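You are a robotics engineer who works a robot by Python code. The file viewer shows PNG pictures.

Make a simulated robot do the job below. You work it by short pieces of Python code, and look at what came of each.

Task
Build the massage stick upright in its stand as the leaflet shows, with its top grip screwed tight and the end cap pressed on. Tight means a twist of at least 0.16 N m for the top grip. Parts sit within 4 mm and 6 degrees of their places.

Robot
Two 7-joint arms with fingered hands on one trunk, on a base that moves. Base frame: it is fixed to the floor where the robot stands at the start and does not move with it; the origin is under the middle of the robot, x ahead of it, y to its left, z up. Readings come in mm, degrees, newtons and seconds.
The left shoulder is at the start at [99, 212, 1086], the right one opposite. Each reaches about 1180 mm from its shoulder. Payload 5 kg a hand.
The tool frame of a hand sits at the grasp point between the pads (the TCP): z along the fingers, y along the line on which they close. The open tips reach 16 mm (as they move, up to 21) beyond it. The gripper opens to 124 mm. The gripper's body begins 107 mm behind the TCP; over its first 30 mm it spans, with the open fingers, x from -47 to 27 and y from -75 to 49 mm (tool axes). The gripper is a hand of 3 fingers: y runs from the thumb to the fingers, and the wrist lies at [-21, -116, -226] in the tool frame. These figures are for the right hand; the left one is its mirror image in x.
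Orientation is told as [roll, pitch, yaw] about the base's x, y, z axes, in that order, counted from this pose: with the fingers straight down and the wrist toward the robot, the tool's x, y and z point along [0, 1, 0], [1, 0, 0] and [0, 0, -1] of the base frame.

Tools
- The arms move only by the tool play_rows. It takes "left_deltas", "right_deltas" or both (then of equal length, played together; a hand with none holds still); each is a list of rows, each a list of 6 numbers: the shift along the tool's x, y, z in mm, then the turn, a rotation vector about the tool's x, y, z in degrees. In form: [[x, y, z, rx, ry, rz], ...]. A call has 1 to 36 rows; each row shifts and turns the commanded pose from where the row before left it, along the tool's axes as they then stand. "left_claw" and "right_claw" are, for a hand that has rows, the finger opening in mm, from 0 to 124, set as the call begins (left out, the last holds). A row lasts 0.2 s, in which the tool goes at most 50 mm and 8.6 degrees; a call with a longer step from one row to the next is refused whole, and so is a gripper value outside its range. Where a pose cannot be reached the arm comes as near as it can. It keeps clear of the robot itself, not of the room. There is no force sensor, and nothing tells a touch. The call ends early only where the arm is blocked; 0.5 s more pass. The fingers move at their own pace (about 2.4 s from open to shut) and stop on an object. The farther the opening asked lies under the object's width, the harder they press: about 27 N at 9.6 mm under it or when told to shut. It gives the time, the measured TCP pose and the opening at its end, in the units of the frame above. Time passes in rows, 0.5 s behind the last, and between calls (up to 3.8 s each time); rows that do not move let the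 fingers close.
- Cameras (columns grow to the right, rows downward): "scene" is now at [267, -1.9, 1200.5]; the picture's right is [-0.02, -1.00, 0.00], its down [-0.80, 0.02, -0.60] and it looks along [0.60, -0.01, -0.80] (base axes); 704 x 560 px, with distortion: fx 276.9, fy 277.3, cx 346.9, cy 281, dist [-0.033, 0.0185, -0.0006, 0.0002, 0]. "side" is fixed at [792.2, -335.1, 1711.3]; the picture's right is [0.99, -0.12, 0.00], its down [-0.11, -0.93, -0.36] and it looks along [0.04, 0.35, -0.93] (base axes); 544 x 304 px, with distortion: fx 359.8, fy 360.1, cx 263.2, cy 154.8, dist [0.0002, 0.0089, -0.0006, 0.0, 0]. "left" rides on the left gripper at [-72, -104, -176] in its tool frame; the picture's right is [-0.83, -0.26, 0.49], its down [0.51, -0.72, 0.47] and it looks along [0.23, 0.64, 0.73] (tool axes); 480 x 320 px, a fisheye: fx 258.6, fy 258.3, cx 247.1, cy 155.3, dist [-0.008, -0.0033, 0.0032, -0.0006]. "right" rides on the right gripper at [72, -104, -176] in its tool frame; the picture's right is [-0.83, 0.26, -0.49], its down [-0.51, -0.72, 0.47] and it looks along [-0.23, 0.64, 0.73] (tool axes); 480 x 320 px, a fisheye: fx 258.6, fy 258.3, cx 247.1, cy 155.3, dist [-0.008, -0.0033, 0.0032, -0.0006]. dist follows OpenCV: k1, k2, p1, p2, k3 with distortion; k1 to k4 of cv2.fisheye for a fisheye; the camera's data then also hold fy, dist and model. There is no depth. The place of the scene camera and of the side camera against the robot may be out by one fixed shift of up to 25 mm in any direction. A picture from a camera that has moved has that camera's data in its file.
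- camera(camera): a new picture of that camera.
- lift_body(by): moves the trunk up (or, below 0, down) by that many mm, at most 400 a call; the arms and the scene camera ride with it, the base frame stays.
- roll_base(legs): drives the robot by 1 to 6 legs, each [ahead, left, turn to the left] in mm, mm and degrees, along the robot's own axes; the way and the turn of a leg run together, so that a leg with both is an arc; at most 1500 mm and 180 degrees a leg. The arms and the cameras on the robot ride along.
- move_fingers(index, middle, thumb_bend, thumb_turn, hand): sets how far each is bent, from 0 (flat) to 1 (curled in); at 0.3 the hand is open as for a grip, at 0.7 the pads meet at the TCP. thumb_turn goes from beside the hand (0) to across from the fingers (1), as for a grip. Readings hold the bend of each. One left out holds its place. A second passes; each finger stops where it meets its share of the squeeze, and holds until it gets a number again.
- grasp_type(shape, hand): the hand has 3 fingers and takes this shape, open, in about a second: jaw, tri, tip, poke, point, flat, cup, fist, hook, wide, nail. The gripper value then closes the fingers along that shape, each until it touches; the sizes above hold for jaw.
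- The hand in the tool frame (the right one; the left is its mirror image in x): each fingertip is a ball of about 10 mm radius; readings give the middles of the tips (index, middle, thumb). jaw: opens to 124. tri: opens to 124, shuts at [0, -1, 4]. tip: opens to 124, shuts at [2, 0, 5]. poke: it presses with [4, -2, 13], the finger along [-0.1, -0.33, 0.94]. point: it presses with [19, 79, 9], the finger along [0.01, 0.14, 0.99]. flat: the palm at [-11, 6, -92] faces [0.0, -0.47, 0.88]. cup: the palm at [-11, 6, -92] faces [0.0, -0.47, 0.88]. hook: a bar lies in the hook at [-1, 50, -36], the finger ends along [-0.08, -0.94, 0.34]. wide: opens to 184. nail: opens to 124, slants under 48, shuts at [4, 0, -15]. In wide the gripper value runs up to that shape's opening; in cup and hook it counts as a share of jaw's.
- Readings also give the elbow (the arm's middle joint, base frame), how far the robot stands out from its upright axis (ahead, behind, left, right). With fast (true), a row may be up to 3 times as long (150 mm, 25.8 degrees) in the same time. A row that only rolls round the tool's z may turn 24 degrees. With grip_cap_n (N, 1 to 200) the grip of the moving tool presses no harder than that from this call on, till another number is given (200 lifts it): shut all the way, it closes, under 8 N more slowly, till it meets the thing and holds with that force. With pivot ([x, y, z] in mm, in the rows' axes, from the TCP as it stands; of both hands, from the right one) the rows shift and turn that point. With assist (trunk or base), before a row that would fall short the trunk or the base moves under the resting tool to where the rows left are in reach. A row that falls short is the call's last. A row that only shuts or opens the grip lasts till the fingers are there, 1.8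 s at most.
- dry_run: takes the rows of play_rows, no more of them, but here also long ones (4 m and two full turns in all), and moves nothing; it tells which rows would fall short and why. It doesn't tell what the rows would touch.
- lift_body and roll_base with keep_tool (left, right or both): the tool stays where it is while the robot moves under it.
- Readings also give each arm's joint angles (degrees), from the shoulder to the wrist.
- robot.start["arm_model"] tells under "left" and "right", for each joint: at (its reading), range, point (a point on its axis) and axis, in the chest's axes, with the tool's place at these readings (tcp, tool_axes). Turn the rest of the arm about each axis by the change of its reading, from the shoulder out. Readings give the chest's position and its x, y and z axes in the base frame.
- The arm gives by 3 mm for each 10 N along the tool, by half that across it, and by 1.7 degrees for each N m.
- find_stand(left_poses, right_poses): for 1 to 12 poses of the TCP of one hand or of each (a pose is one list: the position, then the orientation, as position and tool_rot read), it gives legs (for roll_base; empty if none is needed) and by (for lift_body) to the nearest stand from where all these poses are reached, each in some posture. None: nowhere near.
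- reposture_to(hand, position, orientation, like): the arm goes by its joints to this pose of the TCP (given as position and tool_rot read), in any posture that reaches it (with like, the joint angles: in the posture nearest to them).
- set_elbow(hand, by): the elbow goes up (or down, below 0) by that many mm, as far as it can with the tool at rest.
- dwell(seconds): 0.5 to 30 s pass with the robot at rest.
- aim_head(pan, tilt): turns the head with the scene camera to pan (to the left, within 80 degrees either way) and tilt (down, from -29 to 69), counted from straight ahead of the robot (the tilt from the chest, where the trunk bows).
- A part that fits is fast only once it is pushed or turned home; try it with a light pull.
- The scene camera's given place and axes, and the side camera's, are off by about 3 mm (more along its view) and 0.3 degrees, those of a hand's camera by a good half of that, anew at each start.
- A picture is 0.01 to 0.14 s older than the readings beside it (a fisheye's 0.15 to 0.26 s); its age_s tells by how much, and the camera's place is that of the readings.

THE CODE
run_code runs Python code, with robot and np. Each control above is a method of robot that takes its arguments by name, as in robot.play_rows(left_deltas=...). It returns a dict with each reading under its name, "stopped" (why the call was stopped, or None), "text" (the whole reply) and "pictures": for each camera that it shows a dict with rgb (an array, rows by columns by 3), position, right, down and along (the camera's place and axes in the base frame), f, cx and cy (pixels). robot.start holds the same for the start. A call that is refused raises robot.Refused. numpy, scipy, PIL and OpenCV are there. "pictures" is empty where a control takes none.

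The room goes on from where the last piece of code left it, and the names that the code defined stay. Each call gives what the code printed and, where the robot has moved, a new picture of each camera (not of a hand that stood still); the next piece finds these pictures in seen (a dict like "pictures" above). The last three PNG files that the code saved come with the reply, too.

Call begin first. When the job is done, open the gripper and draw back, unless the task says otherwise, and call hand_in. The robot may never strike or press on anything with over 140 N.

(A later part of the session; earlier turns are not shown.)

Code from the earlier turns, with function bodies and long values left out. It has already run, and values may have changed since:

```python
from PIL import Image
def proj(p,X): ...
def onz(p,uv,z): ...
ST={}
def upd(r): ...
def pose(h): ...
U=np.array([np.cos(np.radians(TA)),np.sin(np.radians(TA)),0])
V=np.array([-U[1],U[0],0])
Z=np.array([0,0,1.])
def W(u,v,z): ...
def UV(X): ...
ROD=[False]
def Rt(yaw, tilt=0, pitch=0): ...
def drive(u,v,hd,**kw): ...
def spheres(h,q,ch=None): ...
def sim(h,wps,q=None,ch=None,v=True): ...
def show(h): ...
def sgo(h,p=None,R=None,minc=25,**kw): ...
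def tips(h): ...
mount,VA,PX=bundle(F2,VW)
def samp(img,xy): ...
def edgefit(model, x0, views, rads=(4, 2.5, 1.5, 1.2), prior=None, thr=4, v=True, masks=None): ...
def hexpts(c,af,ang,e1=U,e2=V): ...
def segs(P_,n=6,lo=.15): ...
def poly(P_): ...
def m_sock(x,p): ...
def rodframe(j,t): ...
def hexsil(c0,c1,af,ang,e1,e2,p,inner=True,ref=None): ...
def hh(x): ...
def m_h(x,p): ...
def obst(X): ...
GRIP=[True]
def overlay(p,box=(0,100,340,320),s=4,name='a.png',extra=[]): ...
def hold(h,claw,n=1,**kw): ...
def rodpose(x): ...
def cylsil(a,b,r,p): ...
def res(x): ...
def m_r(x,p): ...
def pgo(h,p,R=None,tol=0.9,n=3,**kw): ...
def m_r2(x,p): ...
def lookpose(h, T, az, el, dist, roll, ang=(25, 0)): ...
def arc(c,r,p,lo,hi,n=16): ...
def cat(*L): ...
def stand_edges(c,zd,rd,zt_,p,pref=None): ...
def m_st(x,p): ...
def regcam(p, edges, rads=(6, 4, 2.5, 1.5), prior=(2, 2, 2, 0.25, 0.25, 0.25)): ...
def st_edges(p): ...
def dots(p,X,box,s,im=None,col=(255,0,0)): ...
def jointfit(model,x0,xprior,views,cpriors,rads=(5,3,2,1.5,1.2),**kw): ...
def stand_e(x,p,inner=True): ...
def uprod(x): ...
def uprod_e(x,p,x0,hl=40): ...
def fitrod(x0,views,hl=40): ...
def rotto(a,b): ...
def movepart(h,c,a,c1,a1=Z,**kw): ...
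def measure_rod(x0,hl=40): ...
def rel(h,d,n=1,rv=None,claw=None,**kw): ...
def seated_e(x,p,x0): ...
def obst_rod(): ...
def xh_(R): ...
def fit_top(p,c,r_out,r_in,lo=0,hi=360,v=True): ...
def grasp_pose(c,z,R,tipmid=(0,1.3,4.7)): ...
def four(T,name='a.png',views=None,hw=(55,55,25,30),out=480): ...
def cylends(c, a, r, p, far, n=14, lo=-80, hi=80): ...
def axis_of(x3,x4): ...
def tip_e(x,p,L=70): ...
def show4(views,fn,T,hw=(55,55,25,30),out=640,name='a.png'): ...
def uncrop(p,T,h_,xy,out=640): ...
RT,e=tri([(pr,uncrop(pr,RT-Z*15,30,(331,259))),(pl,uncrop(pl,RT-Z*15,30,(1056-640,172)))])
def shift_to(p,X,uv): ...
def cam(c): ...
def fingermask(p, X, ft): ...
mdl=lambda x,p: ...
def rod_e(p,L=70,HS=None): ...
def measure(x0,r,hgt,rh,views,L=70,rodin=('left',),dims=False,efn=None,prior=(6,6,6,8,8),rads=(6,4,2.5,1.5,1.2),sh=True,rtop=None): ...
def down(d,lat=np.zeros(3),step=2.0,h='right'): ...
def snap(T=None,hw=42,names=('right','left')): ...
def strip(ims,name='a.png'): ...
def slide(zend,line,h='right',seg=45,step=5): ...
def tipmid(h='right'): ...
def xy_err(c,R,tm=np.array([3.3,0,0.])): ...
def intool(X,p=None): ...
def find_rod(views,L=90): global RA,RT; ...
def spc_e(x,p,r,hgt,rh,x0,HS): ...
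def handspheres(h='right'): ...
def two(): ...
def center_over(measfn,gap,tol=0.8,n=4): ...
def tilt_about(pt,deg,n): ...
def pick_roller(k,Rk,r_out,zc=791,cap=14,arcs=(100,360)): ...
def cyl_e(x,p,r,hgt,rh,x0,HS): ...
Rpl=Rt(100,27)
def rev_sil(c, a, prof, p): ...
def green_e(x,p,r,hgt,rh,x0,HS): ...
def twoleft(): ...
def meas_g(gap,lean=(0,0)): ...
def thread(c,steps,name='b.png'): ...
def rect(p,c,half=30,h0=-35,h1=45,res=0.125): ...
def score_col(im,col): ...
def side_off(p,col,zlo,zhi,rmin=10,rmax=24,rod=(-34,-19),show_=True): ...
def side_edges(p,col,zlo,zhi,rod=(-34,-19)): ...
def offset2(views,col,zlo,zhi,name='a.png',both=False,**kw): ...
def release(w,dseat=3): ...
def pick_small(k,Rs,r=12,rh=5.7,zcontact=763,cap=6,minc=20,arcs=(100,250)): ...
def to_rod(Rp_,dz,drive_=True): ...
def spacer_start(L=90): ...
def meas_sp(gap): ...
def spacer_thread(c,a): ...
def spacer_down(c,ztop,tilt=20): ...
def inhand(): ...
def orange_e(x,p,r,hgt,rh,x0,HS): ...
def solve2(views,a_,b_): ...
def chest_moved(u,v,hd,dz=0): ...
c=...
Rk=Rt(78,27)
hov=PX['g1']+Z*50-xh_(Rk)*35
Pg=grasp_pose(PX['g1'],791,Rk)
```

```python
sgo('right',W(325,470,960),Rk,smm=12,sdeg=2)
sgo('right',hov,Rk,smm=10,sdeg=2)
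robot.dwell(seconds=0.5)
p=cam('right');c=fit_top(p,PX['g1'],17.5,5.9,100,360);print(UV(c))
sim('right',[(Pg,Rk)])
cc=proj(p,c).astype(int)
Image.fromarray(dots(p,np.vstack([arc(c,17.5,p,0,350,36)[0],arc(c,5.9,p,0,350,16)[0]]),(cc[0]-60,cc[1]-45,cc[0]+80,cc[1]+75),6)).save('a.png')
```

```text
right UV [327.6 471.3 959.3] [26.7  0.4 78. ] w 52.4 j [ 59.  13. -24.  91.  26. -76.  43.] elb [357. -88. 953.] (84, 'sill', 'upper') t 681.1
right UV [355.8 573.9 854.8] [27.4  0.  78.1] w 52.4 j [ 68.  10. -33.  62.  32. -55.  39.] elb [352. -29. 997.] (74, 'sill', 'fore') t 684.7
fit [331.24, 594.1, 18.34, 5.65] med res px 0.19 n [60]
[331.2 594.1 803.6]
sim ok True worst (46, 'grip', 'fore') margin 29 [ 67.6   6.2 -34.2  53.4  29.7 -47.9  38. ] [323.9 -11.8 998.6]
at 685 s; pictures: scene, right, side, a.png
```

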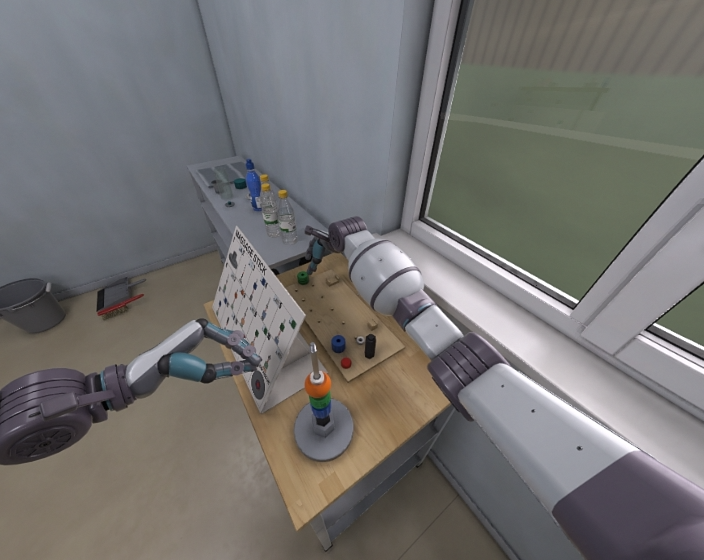

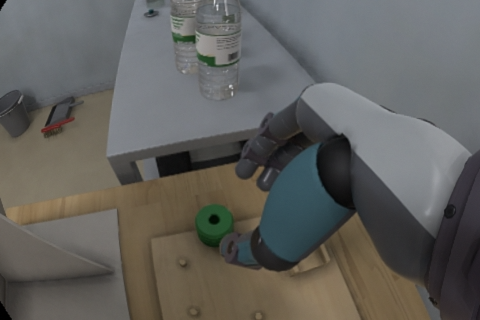

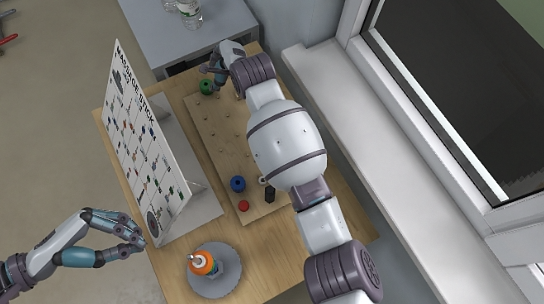

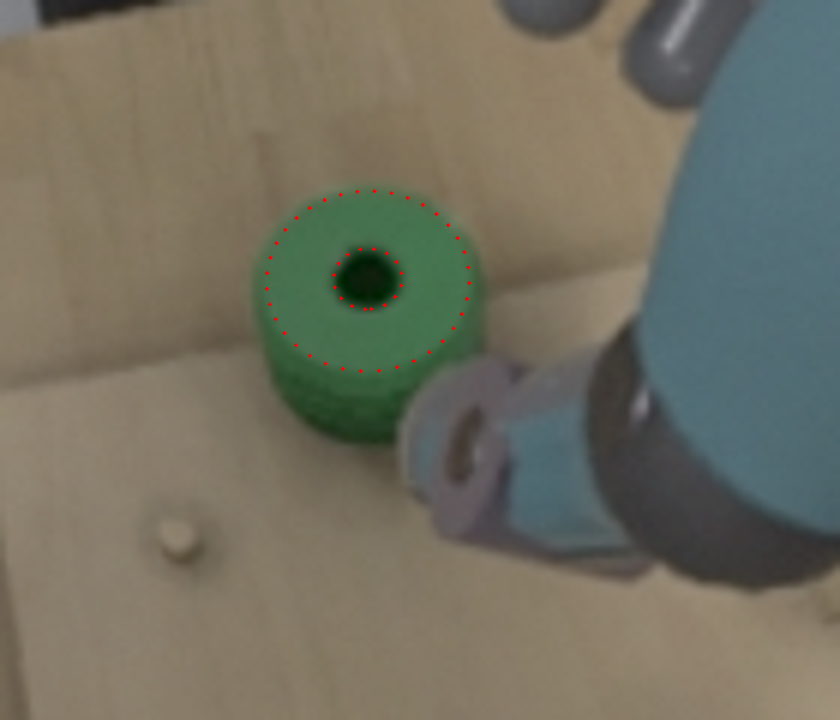

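```python
hold('right',56,1)
ok=pick_roller('g1',Rk,18.3,zc=791,cap=14);print(ok)
```

```text
w 55.5 [[11.9, 37.3, 5.5], [-11.6, 37.9, 5.4], [0.4, -39.9, 3.0]]
fit [331.22, 594.01, 18.31, 5.61] med res px 0.18 n [60]
right UV [334.8 592.9 840.2] [27.3 -0.1 78.1] w 55.5 j [ 69.   7. -34.  58.  30. -53.  39.] elb [ 336.  -12. 1005.] (73, 'grip', 'fore') t 687.0
down 23.012269336314716 err uvz [-0.3 -0.8 -1.7] at [332.5 591.2 815.5] [27.3, -0.2, 78.1] w 55.5
down 12.312269336314671 err uvz [-0.3  0.4  1.1] at [332.  592.  804.3] [27.3, -0.2, 78.1] w 55.5
down 9.112269336314625 err uvz [ 0.9  1.6 -1.1] at [333.1 593.4 794.1] [27.3, -0.2, 78.1] w 55.5
w 33.6 [[12.3, 24.2, 4.4], [-12.0, 24.3, 3.9], [-0.4, -27.5, 3.6]]
right UV [333.7 592.5 813.5] [27.3 -0.3 78.1] w 33.3 j [ 68.   6. -33.  56.  29. -50.  38.] elb [ 325.  -12. 1000.] (57, 'grip', 'fore') t 694.8
[[13.4, 24.6, 4.0], [-12.0, 24.3, 3.9], [-0.4, -27.5, 3.6]]
True
at 695 s; pictures: scene, right, side, a.png
```

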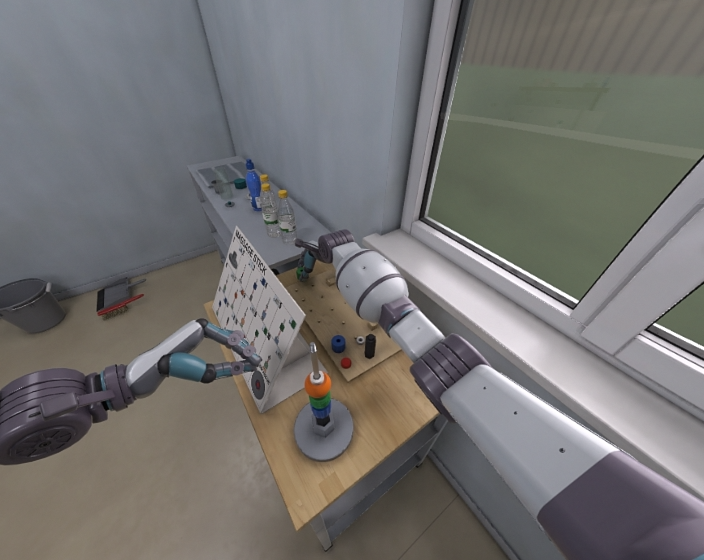

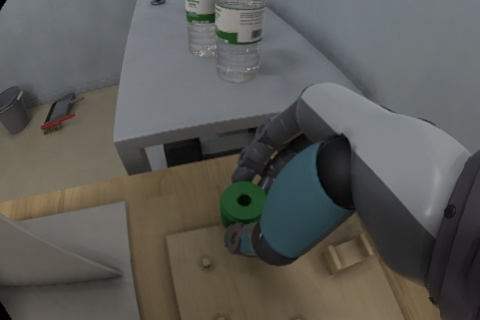

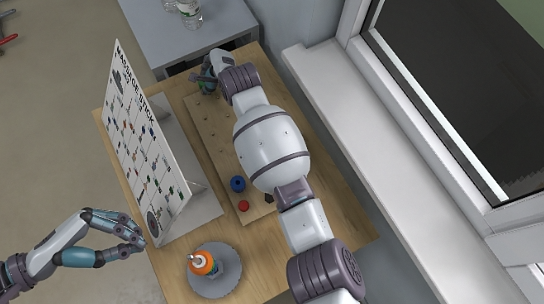

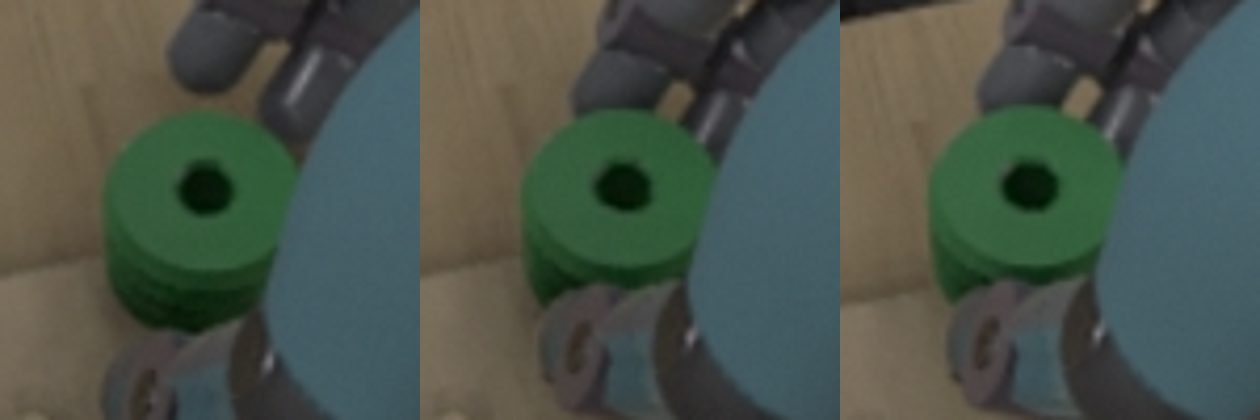

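```python
sgo('right',W(333,560,900),None,smm=9)
sgo('right',W(325,480,980),None,smm=12)
upd(robot.lift_body(by=60,keep_tool='both'));show('right');print(ST['chest position'])
sgo('right',W(320,430,1030),None,smm=12)
drive(-145,-450,85,keep_tool='left');show('right')
sgo('right',W(250,180,RT[2]+40),Rpl,smm=14,sdeg=2)
ROD[0]=0
sgo('right',RT+Z*40-xh_(Rpl)*45,Rpl,smm=10,sdeg=2)
vs=two();find_rod(vs,80);print(UV(RT))
vs=vs+[cam('scene'),cam('side')]
P_,R_=pose('right');x0=np.r_[UV(P_+R_@np.array([0,-1,4.7]))-[0,0,21],0,0]
xc,c,a=measure(x0,20,33.5,5.9,vs,efn=green_e);print(xc,intool(c))
```

```text
right UV [331.2 558.5 900.5] [27.3 -0.3 78.1] w 33.1 j [ 66.  11. -32.  71.  29. -62.  43.] elb [357. -39. 996.] (91, 'sill', 'upper') t 697.9
right UV [324.6 480.  980.1] [27.3 -0.3 78.1] w 32.7 j [ 63.  17. -31.  91.  30. -74.  49.] elb [392. -85. 984.] (53, 'sill', 'upper') t 700.4
right UV [324.3 480.6 979.9] [27.2  0.1 78.1] w 31.5 j [ 54.  16. -34.  80.  32. -65.  47.] elb [ 373. -110. 1052.] (102, 'sill', 'upper') t 702.0
[636.6, -720.7, 1371.3]
right UV [ 321.1  431.4 1030.2] [27.2  0.  78.1] w 31.5 j [ 51.  20. -32.  92.  32. -73.  50.] elb [ 392. -140. 1048.] (82, 'sill', 'upper') t 703.7
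base [-146.2 -445.6] 84.7 t 708.1
right UV [ 259.6  267.2 1027.1] [27.2  0.1 78. ] w 31.3 j [ 51.  20. -32.  92.  32. -72.  50.] elb [ 329. -305. 1048.] (114, 'rod', 'cam') t 708.1
right UV [ 250.4  177.3 1138.1] [ 26.8  -0.2 100.2] w 31.4 j [ 55.  28. -27. 101.  56. -82.  32.] elb [ 382. -331. 1092.] (98, 'wall', 'upper') t 710.9
right UV [ 174.2  116.6 1134.9] [ 26.9   0.2 100.1] w 30.6 j [ 50.  29. -28. 115.  53. -85.  42.] elb [ 376. -357. 1065.] (103, 'sill', 'upper') t 713.5
fit [130.71, 124.14, 0.11, -0.08] med res px 0.09 n [28, 25]
[ 130.7  124.1 1096.1]
x [169.45, 114.81, 1112.2, 2.64, 3.58] cams [[-0.4, 0.0, -0.5, 0.0, -0.0, 0.0], [0.3, -0.5, -0.1, 0.0, 0.0, -0.0], [1.1, 0.5, 0.1, -0.4, 0.0, 0.0], [0.7, 4.0, -0.3, -0.0, 0.0, -0.0]]
bottom - tip (u,v,z) [38.75, -9.33, 16.13] lean [2.6 3.6]
[ 169.5  114.8 1112.2    2.6    3.6] [-6.5 -2.6 22.2]
at 714 s; pictures: scene, right, left, side, a.png
```

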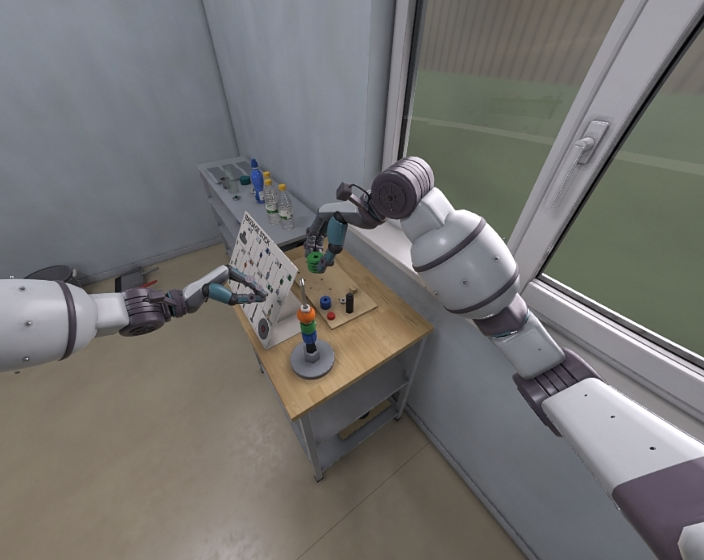

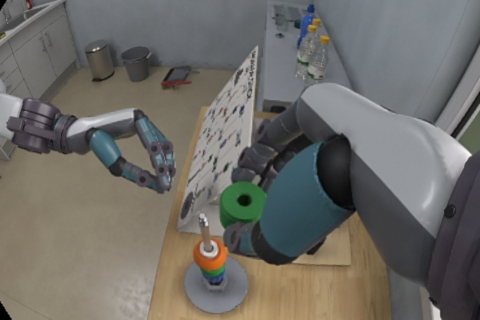

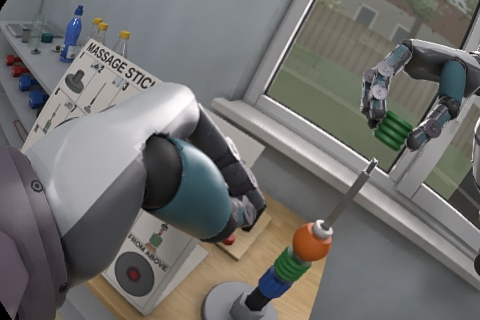

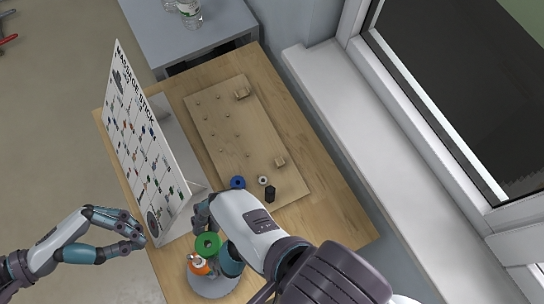

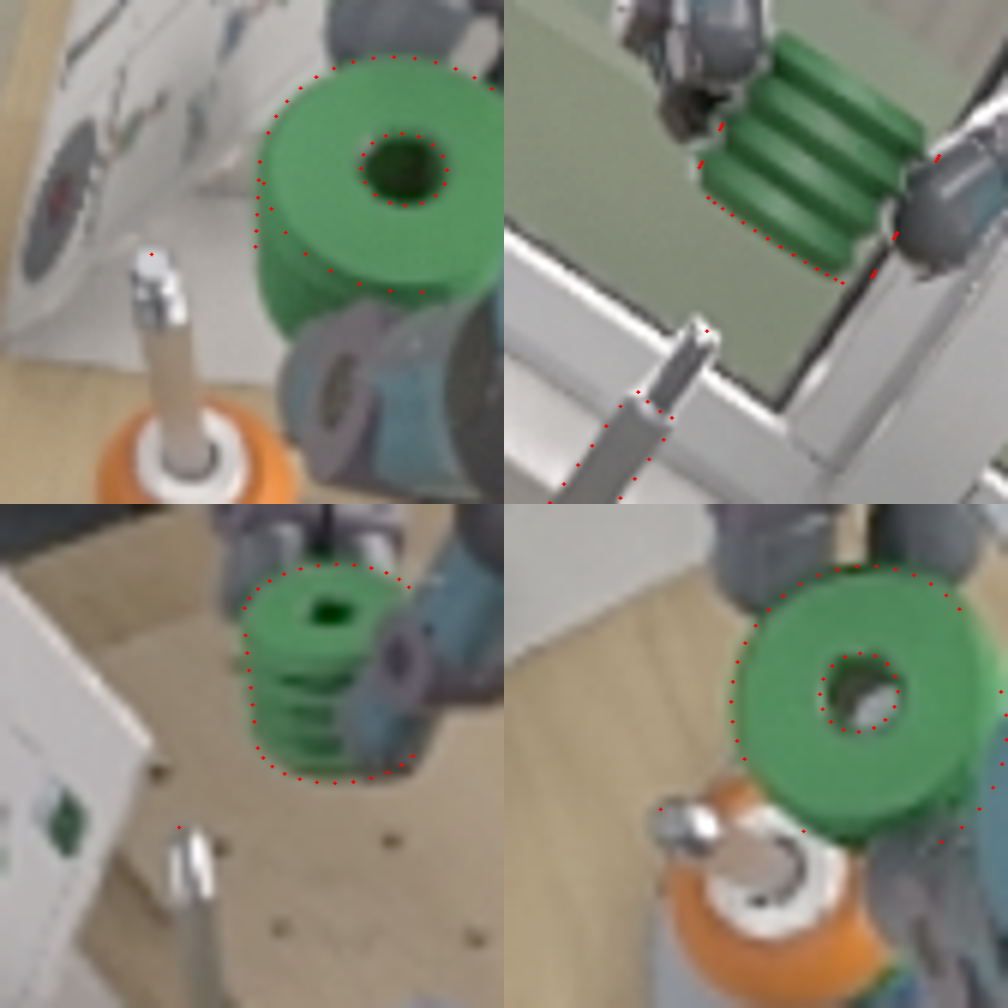

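```python
c=c+V*1.5+U*0.8
movepart('right',c,Z,RT+Z*5,Z,smm=6,sdeg=1)
vs=twoleft();d=offset2(vs[1:],'green',6,13)
```

```text
right UV [ 133.9  125.  1124.5] [ 26.9   0.2 100.1] w 30.6 j [ 50.  26. -31. 116.  49. -85.  45.] elb [ 359. -343. 1052.] (112, 'sill', 'upper') t 715.8
A -1.57 B(left edge) -2.62 B(sym) -4.15 r 18.8 -> offset u,v -1.77 1.98
at 720 s; pictures: scene, right, left, side, a.png
```

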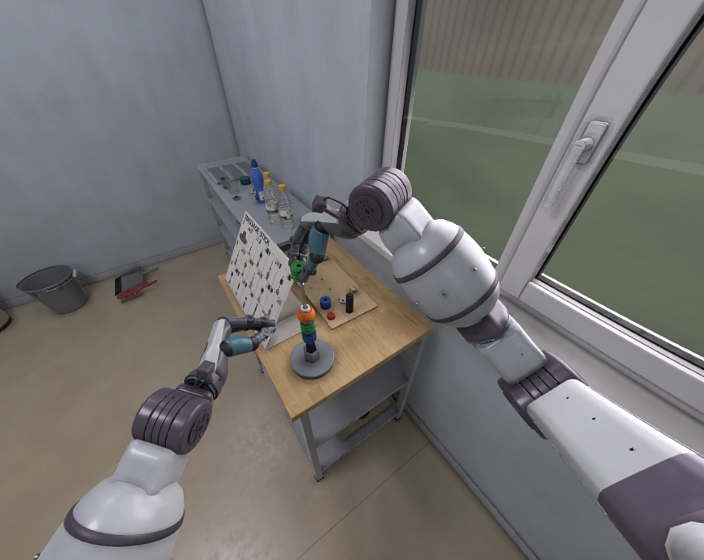

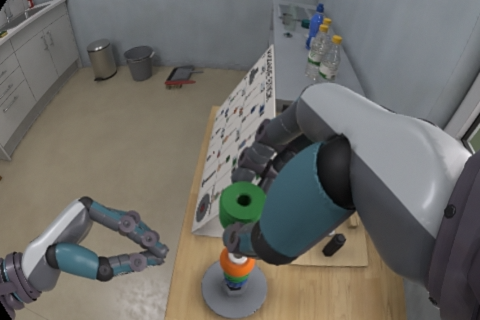

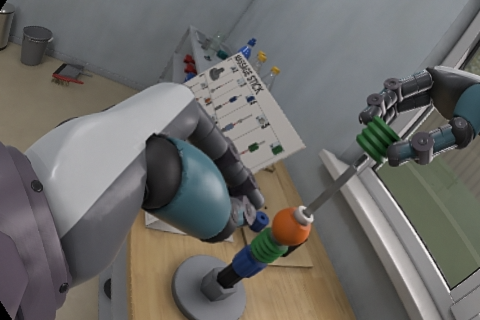

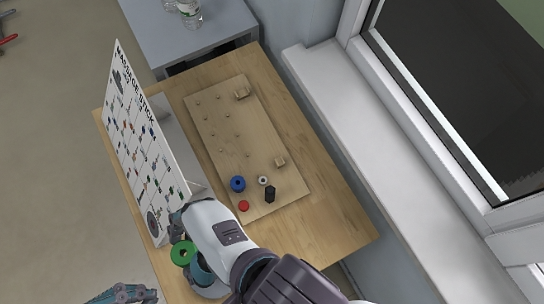

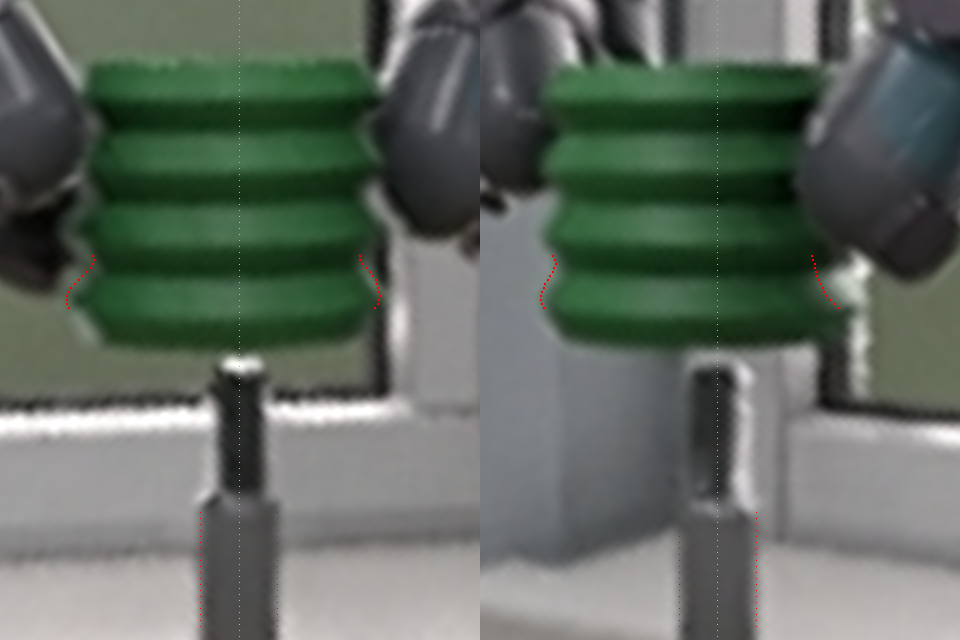

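```python
rel('right',-d+Z*0.5,2)
vs=twoleft();d=offset2(vs[1:],'green',6,13)
```

```text
right UV [ 135.   124.1 1123.9] [ 26.9   0.2 100.1] w 30.8 j [ 49.  26. -31. 116.  49. -85.  45.] elb [ 360. -345. 1052.] (111, 'sill', 'upper') t 721.2
A -0.12 B(left edge) -0.82 B(sym) -1.94 r 18.0 -> offset u,v -1.05 0.31
at 726 s; pictures: scene, left, side, a.png
```

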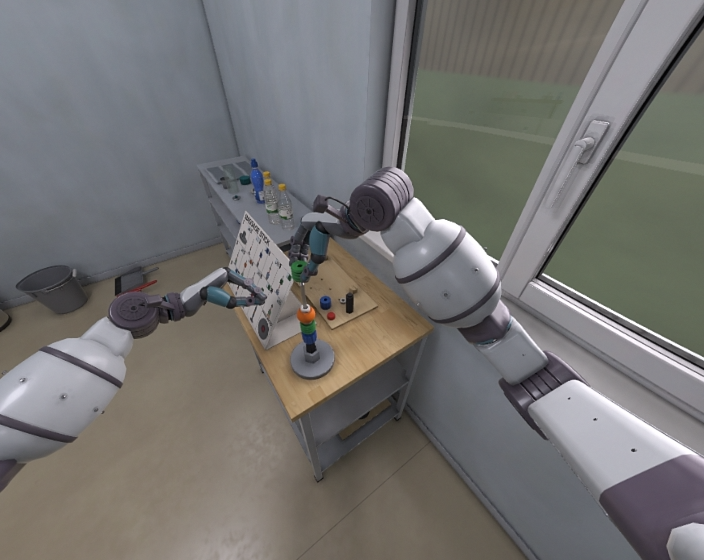

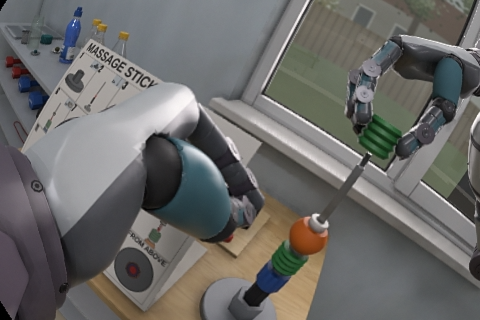

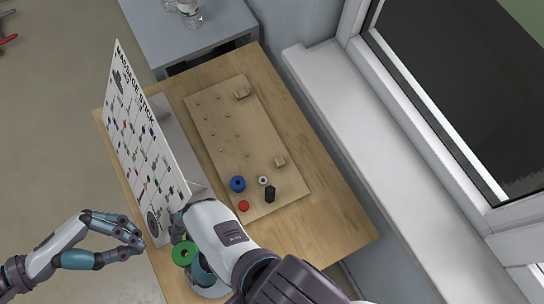

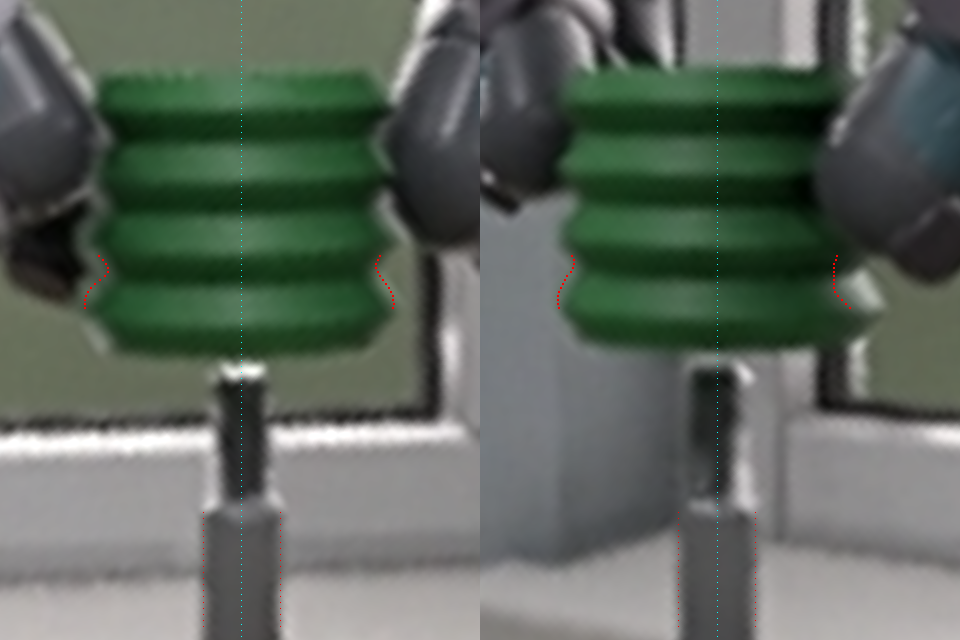

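```python
line=thread(RT+d*0.2,(9,12,14))
if line is not None:
    ims=slide(1025.5,line);strip(ims[-3:])
```

```text
down 9 err uvz [1.8 0.2 2.7] at [ 137.2  124.5 1117.1] [26.9, 0.2, 100.1] w 30.8
down 12 err uvz [-0.5 -1.  -1.2] at [ 135.8  123.3 1103.9] [26.9, 0.2, 100.1] w 30.8
down 14 err uvz [-0.2  1.2 -0.1] at [ 135.3  125.  1089.8] [26.9, 0.2, 100.1] w 30.8
down 45 err uvz [ 0.2 -1.5 -0.2] at [ 135.5  123.  1044.6] [26.9, 0.2, 100.1] w 30.8
down 19.09999999999991 err uvz [ 0.6  0.3 -0.5] at [ 136.   124.2 1025. ] [26.9, 0.2, 100.1] w 32.0
at 737 s; pictures: scene, right, side, b.png, a.png
```

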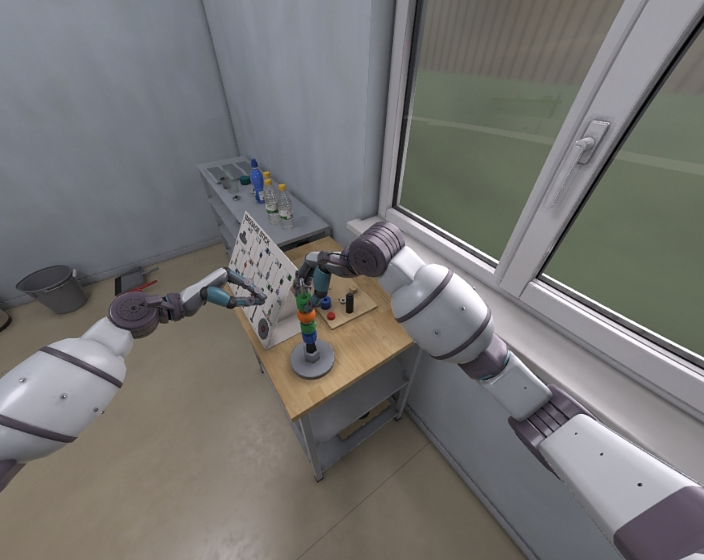

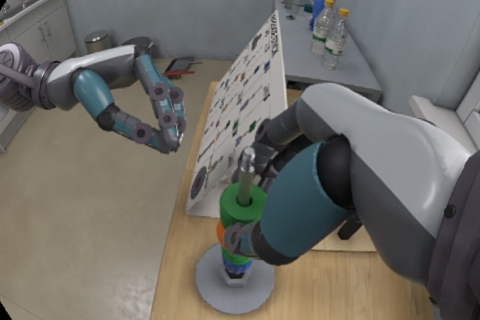

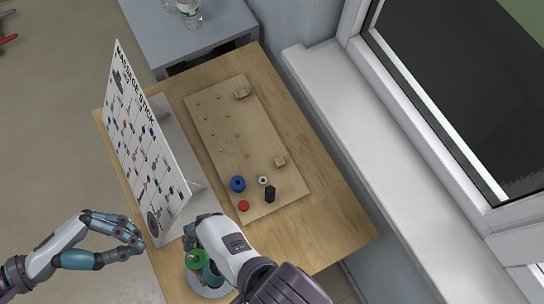

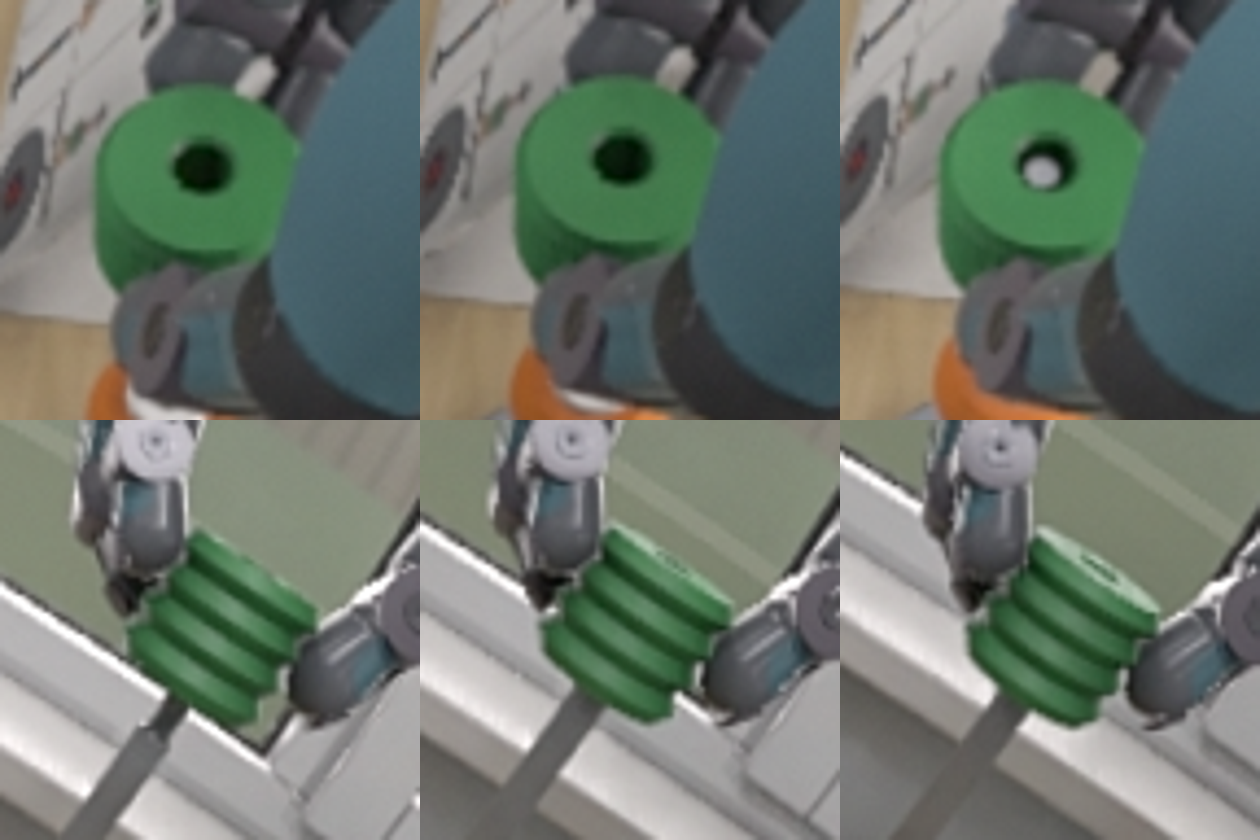

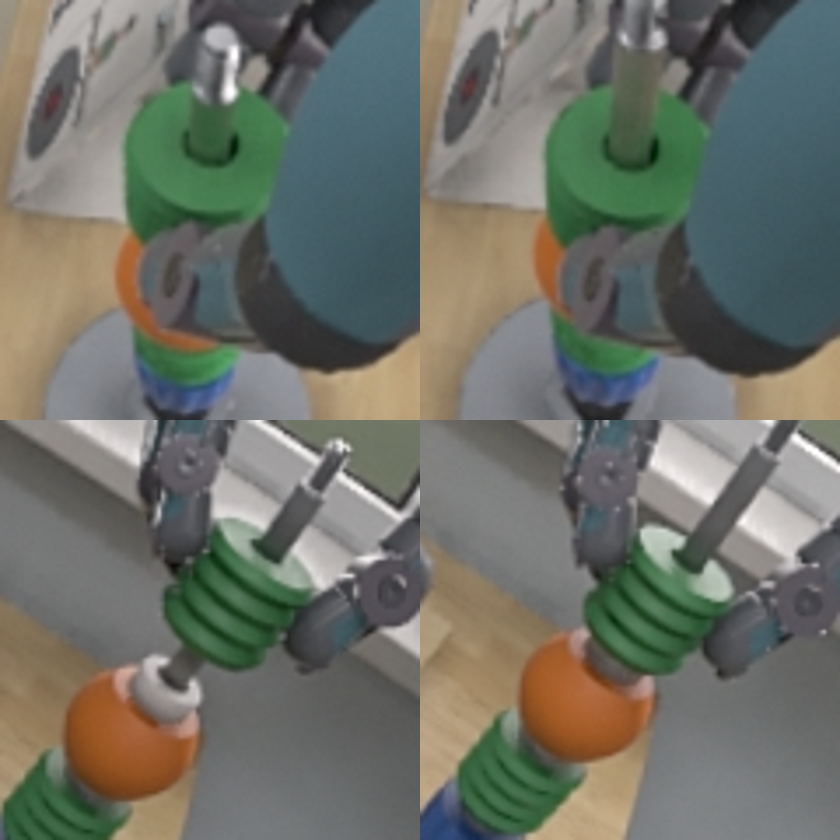

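```python
release(62,3)
```

```text
down 3 err uvz [0.6 0.2 1.6] at [ 136.6  124.4 1023.6] [26.9, 0.2, 100.1] w 32.0
w 59.8 [[11.5, 40.2, 4.2], [-11.9, 40.0, 5.6], [-0.3, -42.3, 4.2]]
right UV [ 204.9  108.8 1048.6] [ 26.9   0.2 100.1] w 59.8 j [ 42.  32. -28. 112.  52. -76.  36.] elb [ 373. -412. 1039.] (87, 'sill', 'upper') t 741.5
right UV [ 265.5  180.5 1045.3] [20.2  0.4 87.8] w 59.8 j [ 49.  28. -32. 103.  40. -79.  42.] elb [ 372. -355. 1056.] (104, 'sill', 'upper') t 743.9
at 744 s; pictures: scene, right, side, c.png
```

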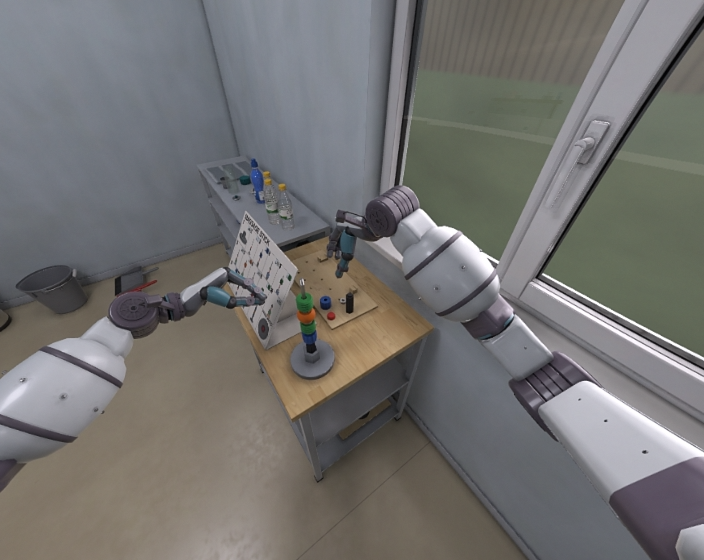

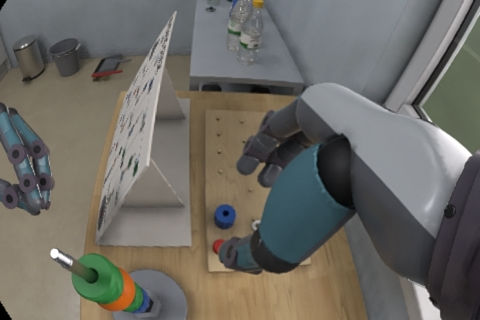

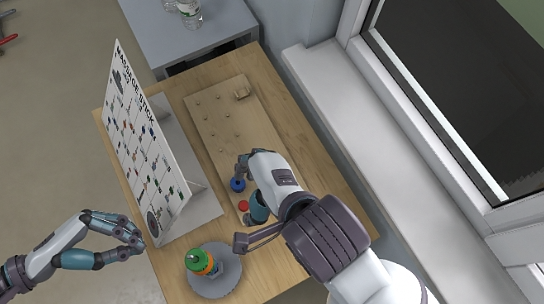

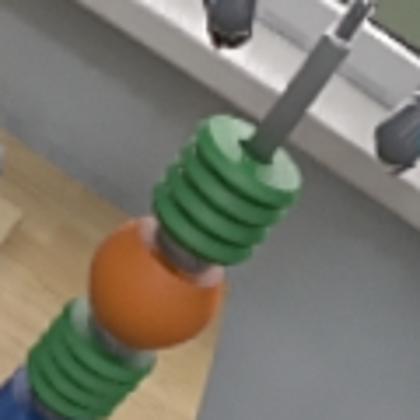

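```python
upd(robot.grasp_type(shape='nail',hand='right'));hold('right',33,2,grip_cap_n=6)
sgo('right',W(310,230,1010),Rt(80,0),smm=12,sdeg=2.5)
def cyld(X,c,r,ztop):
    P=UV(X);dr=np.hypot(P[:,0]-c[0],P[:,1]-c[1])-r;dz=P[:,2]-ztop
    return np.where((dr>0)&(dz>0),np.hypot(dr,dz),np.maximum(dr,dz))
def local_hs():
    P_,R_=pose('right');return [(R_.T@(c-P_),r) for c,r in handspheres()]
def fclear(Pt,R,LH,obs):
    X=np.array([Pt+R@c for c,r in LH]);r=np.array([r for c,r in LH])
    return {k:round(float((cyld(X,*o)-r).min())) for k,o in obs.items()}
LH=local_hs()
obs={'grip':((335.9,215.7),15,856),'blue':((279.2,285.5),20,806),'rest':((412,245),24,797),'peg':((339.2,286.3),3,777),'red':((267,231),14,782)}
for yaw in (30,38,45,52,60):
    Rs=Rt(yaw,0);Pt=np.r_[PX['s1'][:2],764]-Rs@np.array([3.3,-.3,0])
    print(yaw,fclear(Pt,Rs,LH,obs))
    for st in [(-146,-446,85),(-110,-400,85),(-95,-340,85),(-80,-360,80)]:
        print('   ',st,end=' ');sim('right',[(Pt+Z*130,Rs),(Pt,Rs)],ch=chest_moved(*st))
```

```text
w 33.8 [[4.2, 27.4, -13.5], [-13.5, -4.2, -57.0], [2.9, -28.2, -17.1]]
right UV [ 308.2  230.4 1010.4] [ 0.2  0.  80.2] w 33.8 j [ 58.  24. -43.  91.  23. -86.  43.] elb [ 361. -290. 1090.] (78, 'rod', 'cam') t 749.8
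30 {'grip': 18, 'blue': -3, 'rest': 2, 'peg': 21, 'red': 13}
    (-146, -446, 85) sim ok True worst (-9, 'grip', 'hand') margin 18 [ 55.5   5.5 -44.5  50.9  -3.6 -82.8  87.7] [ 231.8 -212.8 1053.3]
    (-110, -400, 85) sim ok True worst (-9, 'grip', 'hand') margin 12 [ 49.1   9.1 -45.1  65.   -4.5 -90.1  89.5] [ 277.  -214.3 1017. ]
    (-95, -340, 85) sim ok True worst (-9, 'grip', 'hand') margin 7 [ 42.9  13.9 -45.1  78.   -5.  -95.4  90.5] [ 308.5 -210.8  988.9]
    (-80, -360, 80) sim ok True worst (-9, 'grip', 'hand') margin 9 [ 46.5   6.8 -48.8  70.9  -6.1 -93.3  89.9] [ 295.7 -212.8  999.9]
38 {'grip': 12, 'blue': 3, 'rest': 9, 'peg': 20, 'red': 9}
    (-146, -446, 85) sim ok True worst (-11, 'grip', 'hand') margin 22 [ 54.2   7.9 -45.4  54.7  -1.9 -79.3  81.6] [ 245.9 -228.7 1046.3]
    (-110, -400, 85) sim ok True worst (-11, 'grip', 'hand') margin 16 [ 48.3  11.4 -46.1  68.   -2.9 -86.1  83.6] [ 290.8 -228.7 1014. ]
    (-95, -340, 85) sim ok True worst (-11, 'grip', 'hand') margin 11 [ 42.3  16.2 -46.2  80.4  -3.3 -91.1  85. ] [ 322.3 -224.5  989.2]
    (-80, -360, 80) sim ok True worst (-11, 'grip', 'hand') margin 13 [ 45.9   9.1 -49.8  73.7  -4.4 -89.2  84.2] [ 309.4 -226.7  998. ]
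45 {'grip': 6, 'blue': 10, 'rest': 15, 'peg': 18, 'red': 8}
    (-146, -446, 85) sim ok True worst (-12, 'grip', 'hand') margin 26 [ 53.4   9.9 -46.   57.5  -0.  -75.9  76. ] [ 257.6 -241.3 1042. ]
    (-110, -400, 85) sim ok True worst (-12, 'grip', 'hand') margin 19 [ 47.7  13.3 -46.8  70.2  -1.1 -82.4  78.4] [ 302.4 -240.5 1012.5]
    (-95, -340, 85) sim ok True worst (-12, 'grip', 'hand') margin 15 [ 41.9  18.1 -46.8  82.3  -1.6 -87.1  80. ] [ 334.  -236.   990.4]
    (-80, -360, 80) sim ok True worst (-12, 'grip', 'hand') margin 16 [ 45.6  11.1 -50.5  75.8  -2.7 -85.4  79.1] [ 321.  -238.3  997.3]
52 {'grip': 1, 'blue': 16, 'rest': 21, 'peg': 16, 'red': 8}
    (-146, -446, 85) sim ok True worst (-13, 'grip', 'hand') margin 29 [ 52.7  11.7 -46.4  59.7   2.2 -72.3  70.1] [ 268.5 -252.8 1039.2]
    (-110, -400, 85) sim ok True worst (-13, 'grip', 'hand') margin 23 [ 47.3  15.1 -47.2  72.1   0.9 -78.5  72.9] [ 313.3 -251.5 1012. ]
    (-95, -340, 85) sim ok True worst (-13, 'grip', 'hand') margin 19 [ 41.6  20.  -47.2  83.8   0.3 -83.   74.7] [ 345.  -246.8  992.1]
    (-80, -360, 80) sim ok True worst (-13, 'grip', 'hand') margin 20 [ 45.2  12.9 -51.   77.5  -0.7 -81.5  73.6] [ 331.9 -249.1  997.4]
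60 {'grip': -6, 'blue': 23, 'rest': 27, 'peg': 13, 'red': 11}
    (-146, -446, 85) sim ok True worst (-13, 'grip', 'hand') margin 30 [ 52.1  13.6 -46.7  61.6   5.2 -68.   62.9] [ 280.1 -264.3 1037.7]
    (-110, -400, 85) sim ok True worst (-13, 'grip', 'hand') margin 28 [ 46.8  17.  -47.5  73.7   3.7 -73.9  66.1] [ 325.  -262.8 1012.5]
    (-95, -340, 85) sim ok True worst (-13, 'grip', 'hand') margin 24 [ 41.2  21.9 -47.4  85.2   2.9 -78.1  68.3] [ 356.6 -258.1  994.6]
    (-80, -360, 80) sim ok True worst (-13, 'grip', 'hand') margin 25 [ 45.   14.9 -51.2  79.1   1.9 -76.8  67. ] [ 343.6 -260.5  998.3]
at 750 s; pictures: scene, right, side
```

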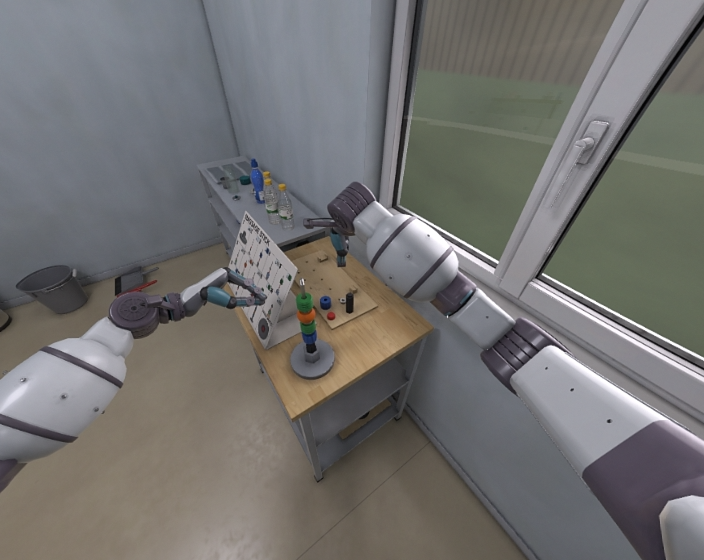

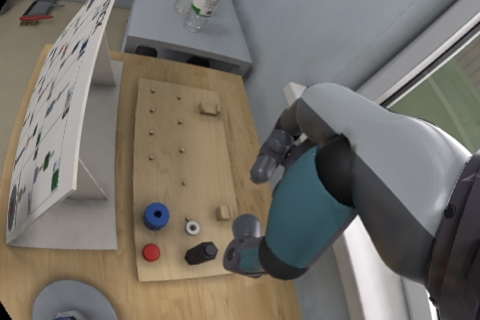

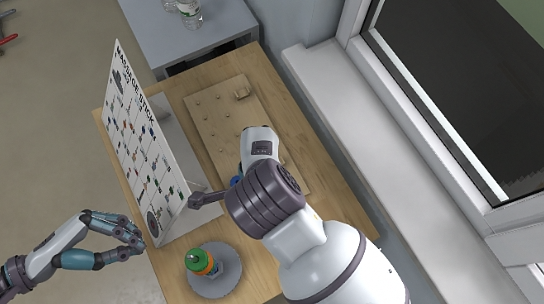

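```python
GRIP[0]=0
Rs=Rt(42,0);Pt=np.r_[PX['s1'][:2],764]-Rs@np.array([3.3,-.3,0])
for st in [(-146,-446,85),(-110,-420,85),(-110,-400,85),(-90,-400,85),(-80,-380,85)]:
    print('   ',st,end=' ');sim('right',[(Pt+Z*130,Rs),(Pt,Rs)],ch=chest_moved(*st))
GRIP[0]=1
robot.dwell(seconds=0.5);p=cam('right')
Image.fromarray(overlay(p,(120,180,260,290),7,None)).save('a.png')
```

```text
(-146, -446, 85) sim ok True worst (15, 'leaf', 'fore') margin 24 [ 53.7   9.1 -45.8  56.4  -0.8 -77.4  78.4] [ 252.7 -236.1 1043.7]
    (-110, -420, 85) sim ok True worst (15, 'leaf', 'fore') margin 19 [ 50.   10.5 -46.7  64.9  -1.9 -82.4  80.5] [ 288.8 -235.9 1022.3]
    (-110, -400, 85) sim ok True worst (15, 'leaf', 'fore') margin 18 [ 48.   12.5 -46.5  69.3  -1.9 -84.   80.7] [ 297.5 -235.6 1013. ]
    (-90, -400, 85) sim ok True worst (15, 'leaf', 'fore') margin 17 [ 47.6  11.6 -47.3  70.2  -2.5 -85.3  81.7] [ 309.9 -234.  1009.7]
    (-80, -380, 85) sim ok True worst (15, 'leaf', 'fore') margin 15 [ 45.5  13.  -47.5  74.7  -2.9 -87.4  82.4] [ 323.9 -232.  1000.2]
at 750 s; pictures: scene, side, a.png
```

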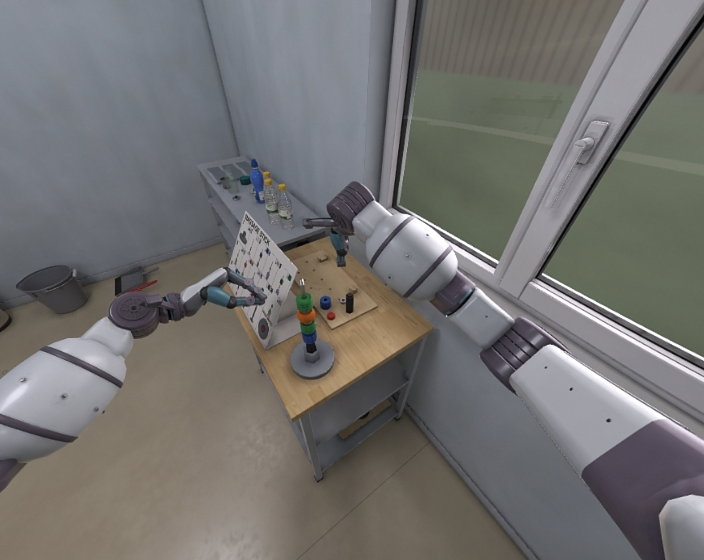

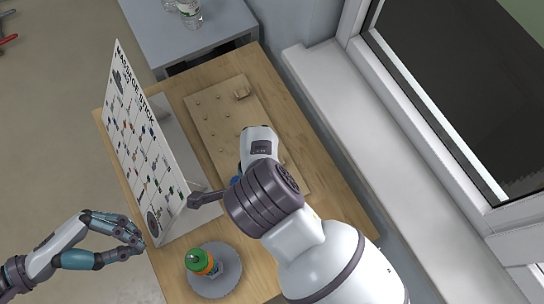

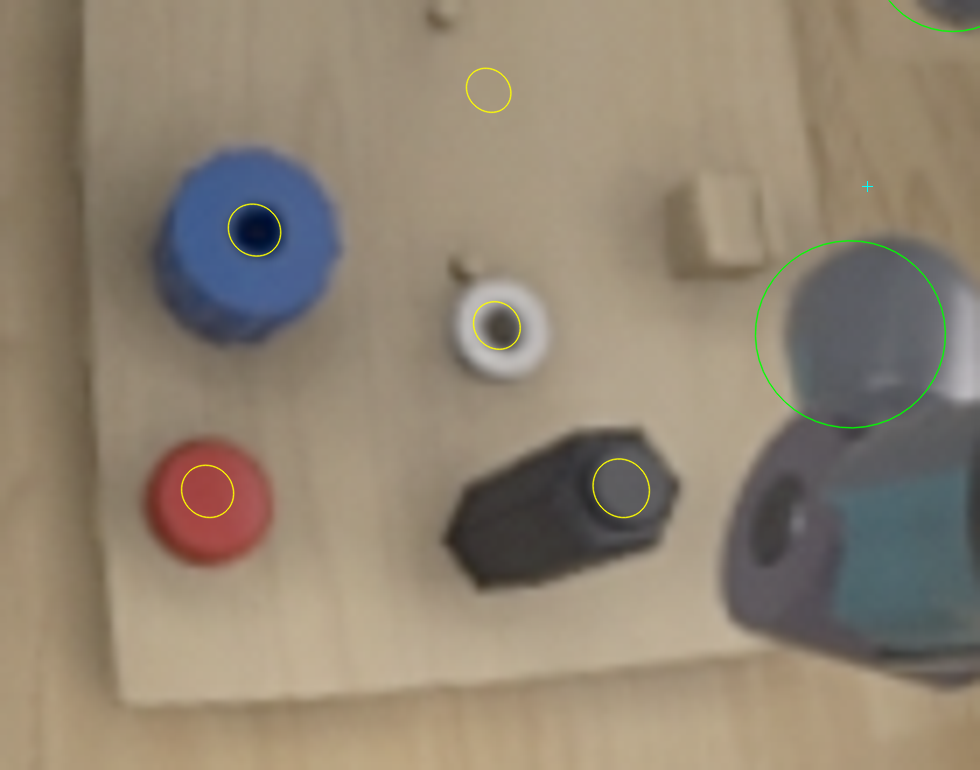

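```python
def allclear(h,q,ch=None):
    X,r,n=spheres(h,q,ch);return {k:(round(float((d-r).min())),n[int(np.argmin(d-r))]) for k,d in obst(X).items()}
GRIP[0]=0
for st in [(-146,-446,85),(-90,-400,85)]:
    ch=chest_moved(*st);ok,w,q=sim('right',[(Pt+Z*130,Rs),(Pt,Rs)],ch=ch);print(allclear('right',q,ch))
# hex orientation of grip
def hexpts(c,af,ang,z):
    R_=af/np.sqrt(3);return np.array([W(c[0]+R_*np.cos(np.radians(ang+60*i)),c[1]+R_*np.sin(np.radians(ang+60*i)),z) for i in range(6)])
for nm,uv,z in [('a',(120+645/7,180+428/7),846),('b',(120+682/7,180+488/7),846),('c',(120+662/7,180+548/7),846),('d',(120+580/7,180+430/7),846),('e',(120+443/7,180+540/7),770),('f',(120+478/7,180+590/7),770),('g',(120+465/7,180+488/7),770)]:
    X=onz(p,uv,z);d_=UV(X)[:2]-[335.9,215.7];print(nm,UV(X),np.hypot(*d_),np.degrees(np.arctan2(d_[1],d_[0])))
GRIP[0]=1
```

```text
sim ok True worst (15, 'leaf', 'fore') margin 24 [ 53.7   9.1 -45.8  56.4  -0.8 -77.4  78.4] [ 252.7 -236.1 1043.7]
{'wall': (196, 'hand'), 'sill': (152, 'hand'), 'table': (69, 'hand'), 'leaf': (26, 'fore'), 'gus': (41, 'cam'), 'shelf': (417, 'cam'), 'rod': (28, 'fore')}
sim ok True worst (15, 'leaf', 'fore') margin 17 [ 47.6  11.6 -47.3  70.2  -2.5 -85.3  81.7] [ 309.9 -234.  1009.7]
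{'wall': (175, 'upper'), 'sill': (140, 'upper'), 'table': (69, 'hand'), 'leaf': (26, 'fore'), 'gus': (41, 'cam'), 'shelf': (417, 'cam'), 'rod': (44, 'fore')}
a [348.2 228.2 846. ] 17.536002375413233 45.37489922771831
b [354.1 214.7 846. ] 18.194851899201876 -3.1763973907469807
c [347.1 202.7 846. ] 17.218250320689986 -49.258735677004644
d [333.8 229.  846. ] 13.453770053067522 99.02102232762331
e [325.  216.4 770. ] 10.93626341096755 176.50029817029437
f [331.6 203.4 770. ] 12.98561680398845 -109.10777907078939
g [332.5 228.6 770. ] 13.315762958759011 104.60515691719829
at 750 s; pictures: none, as the robot has not moved
```

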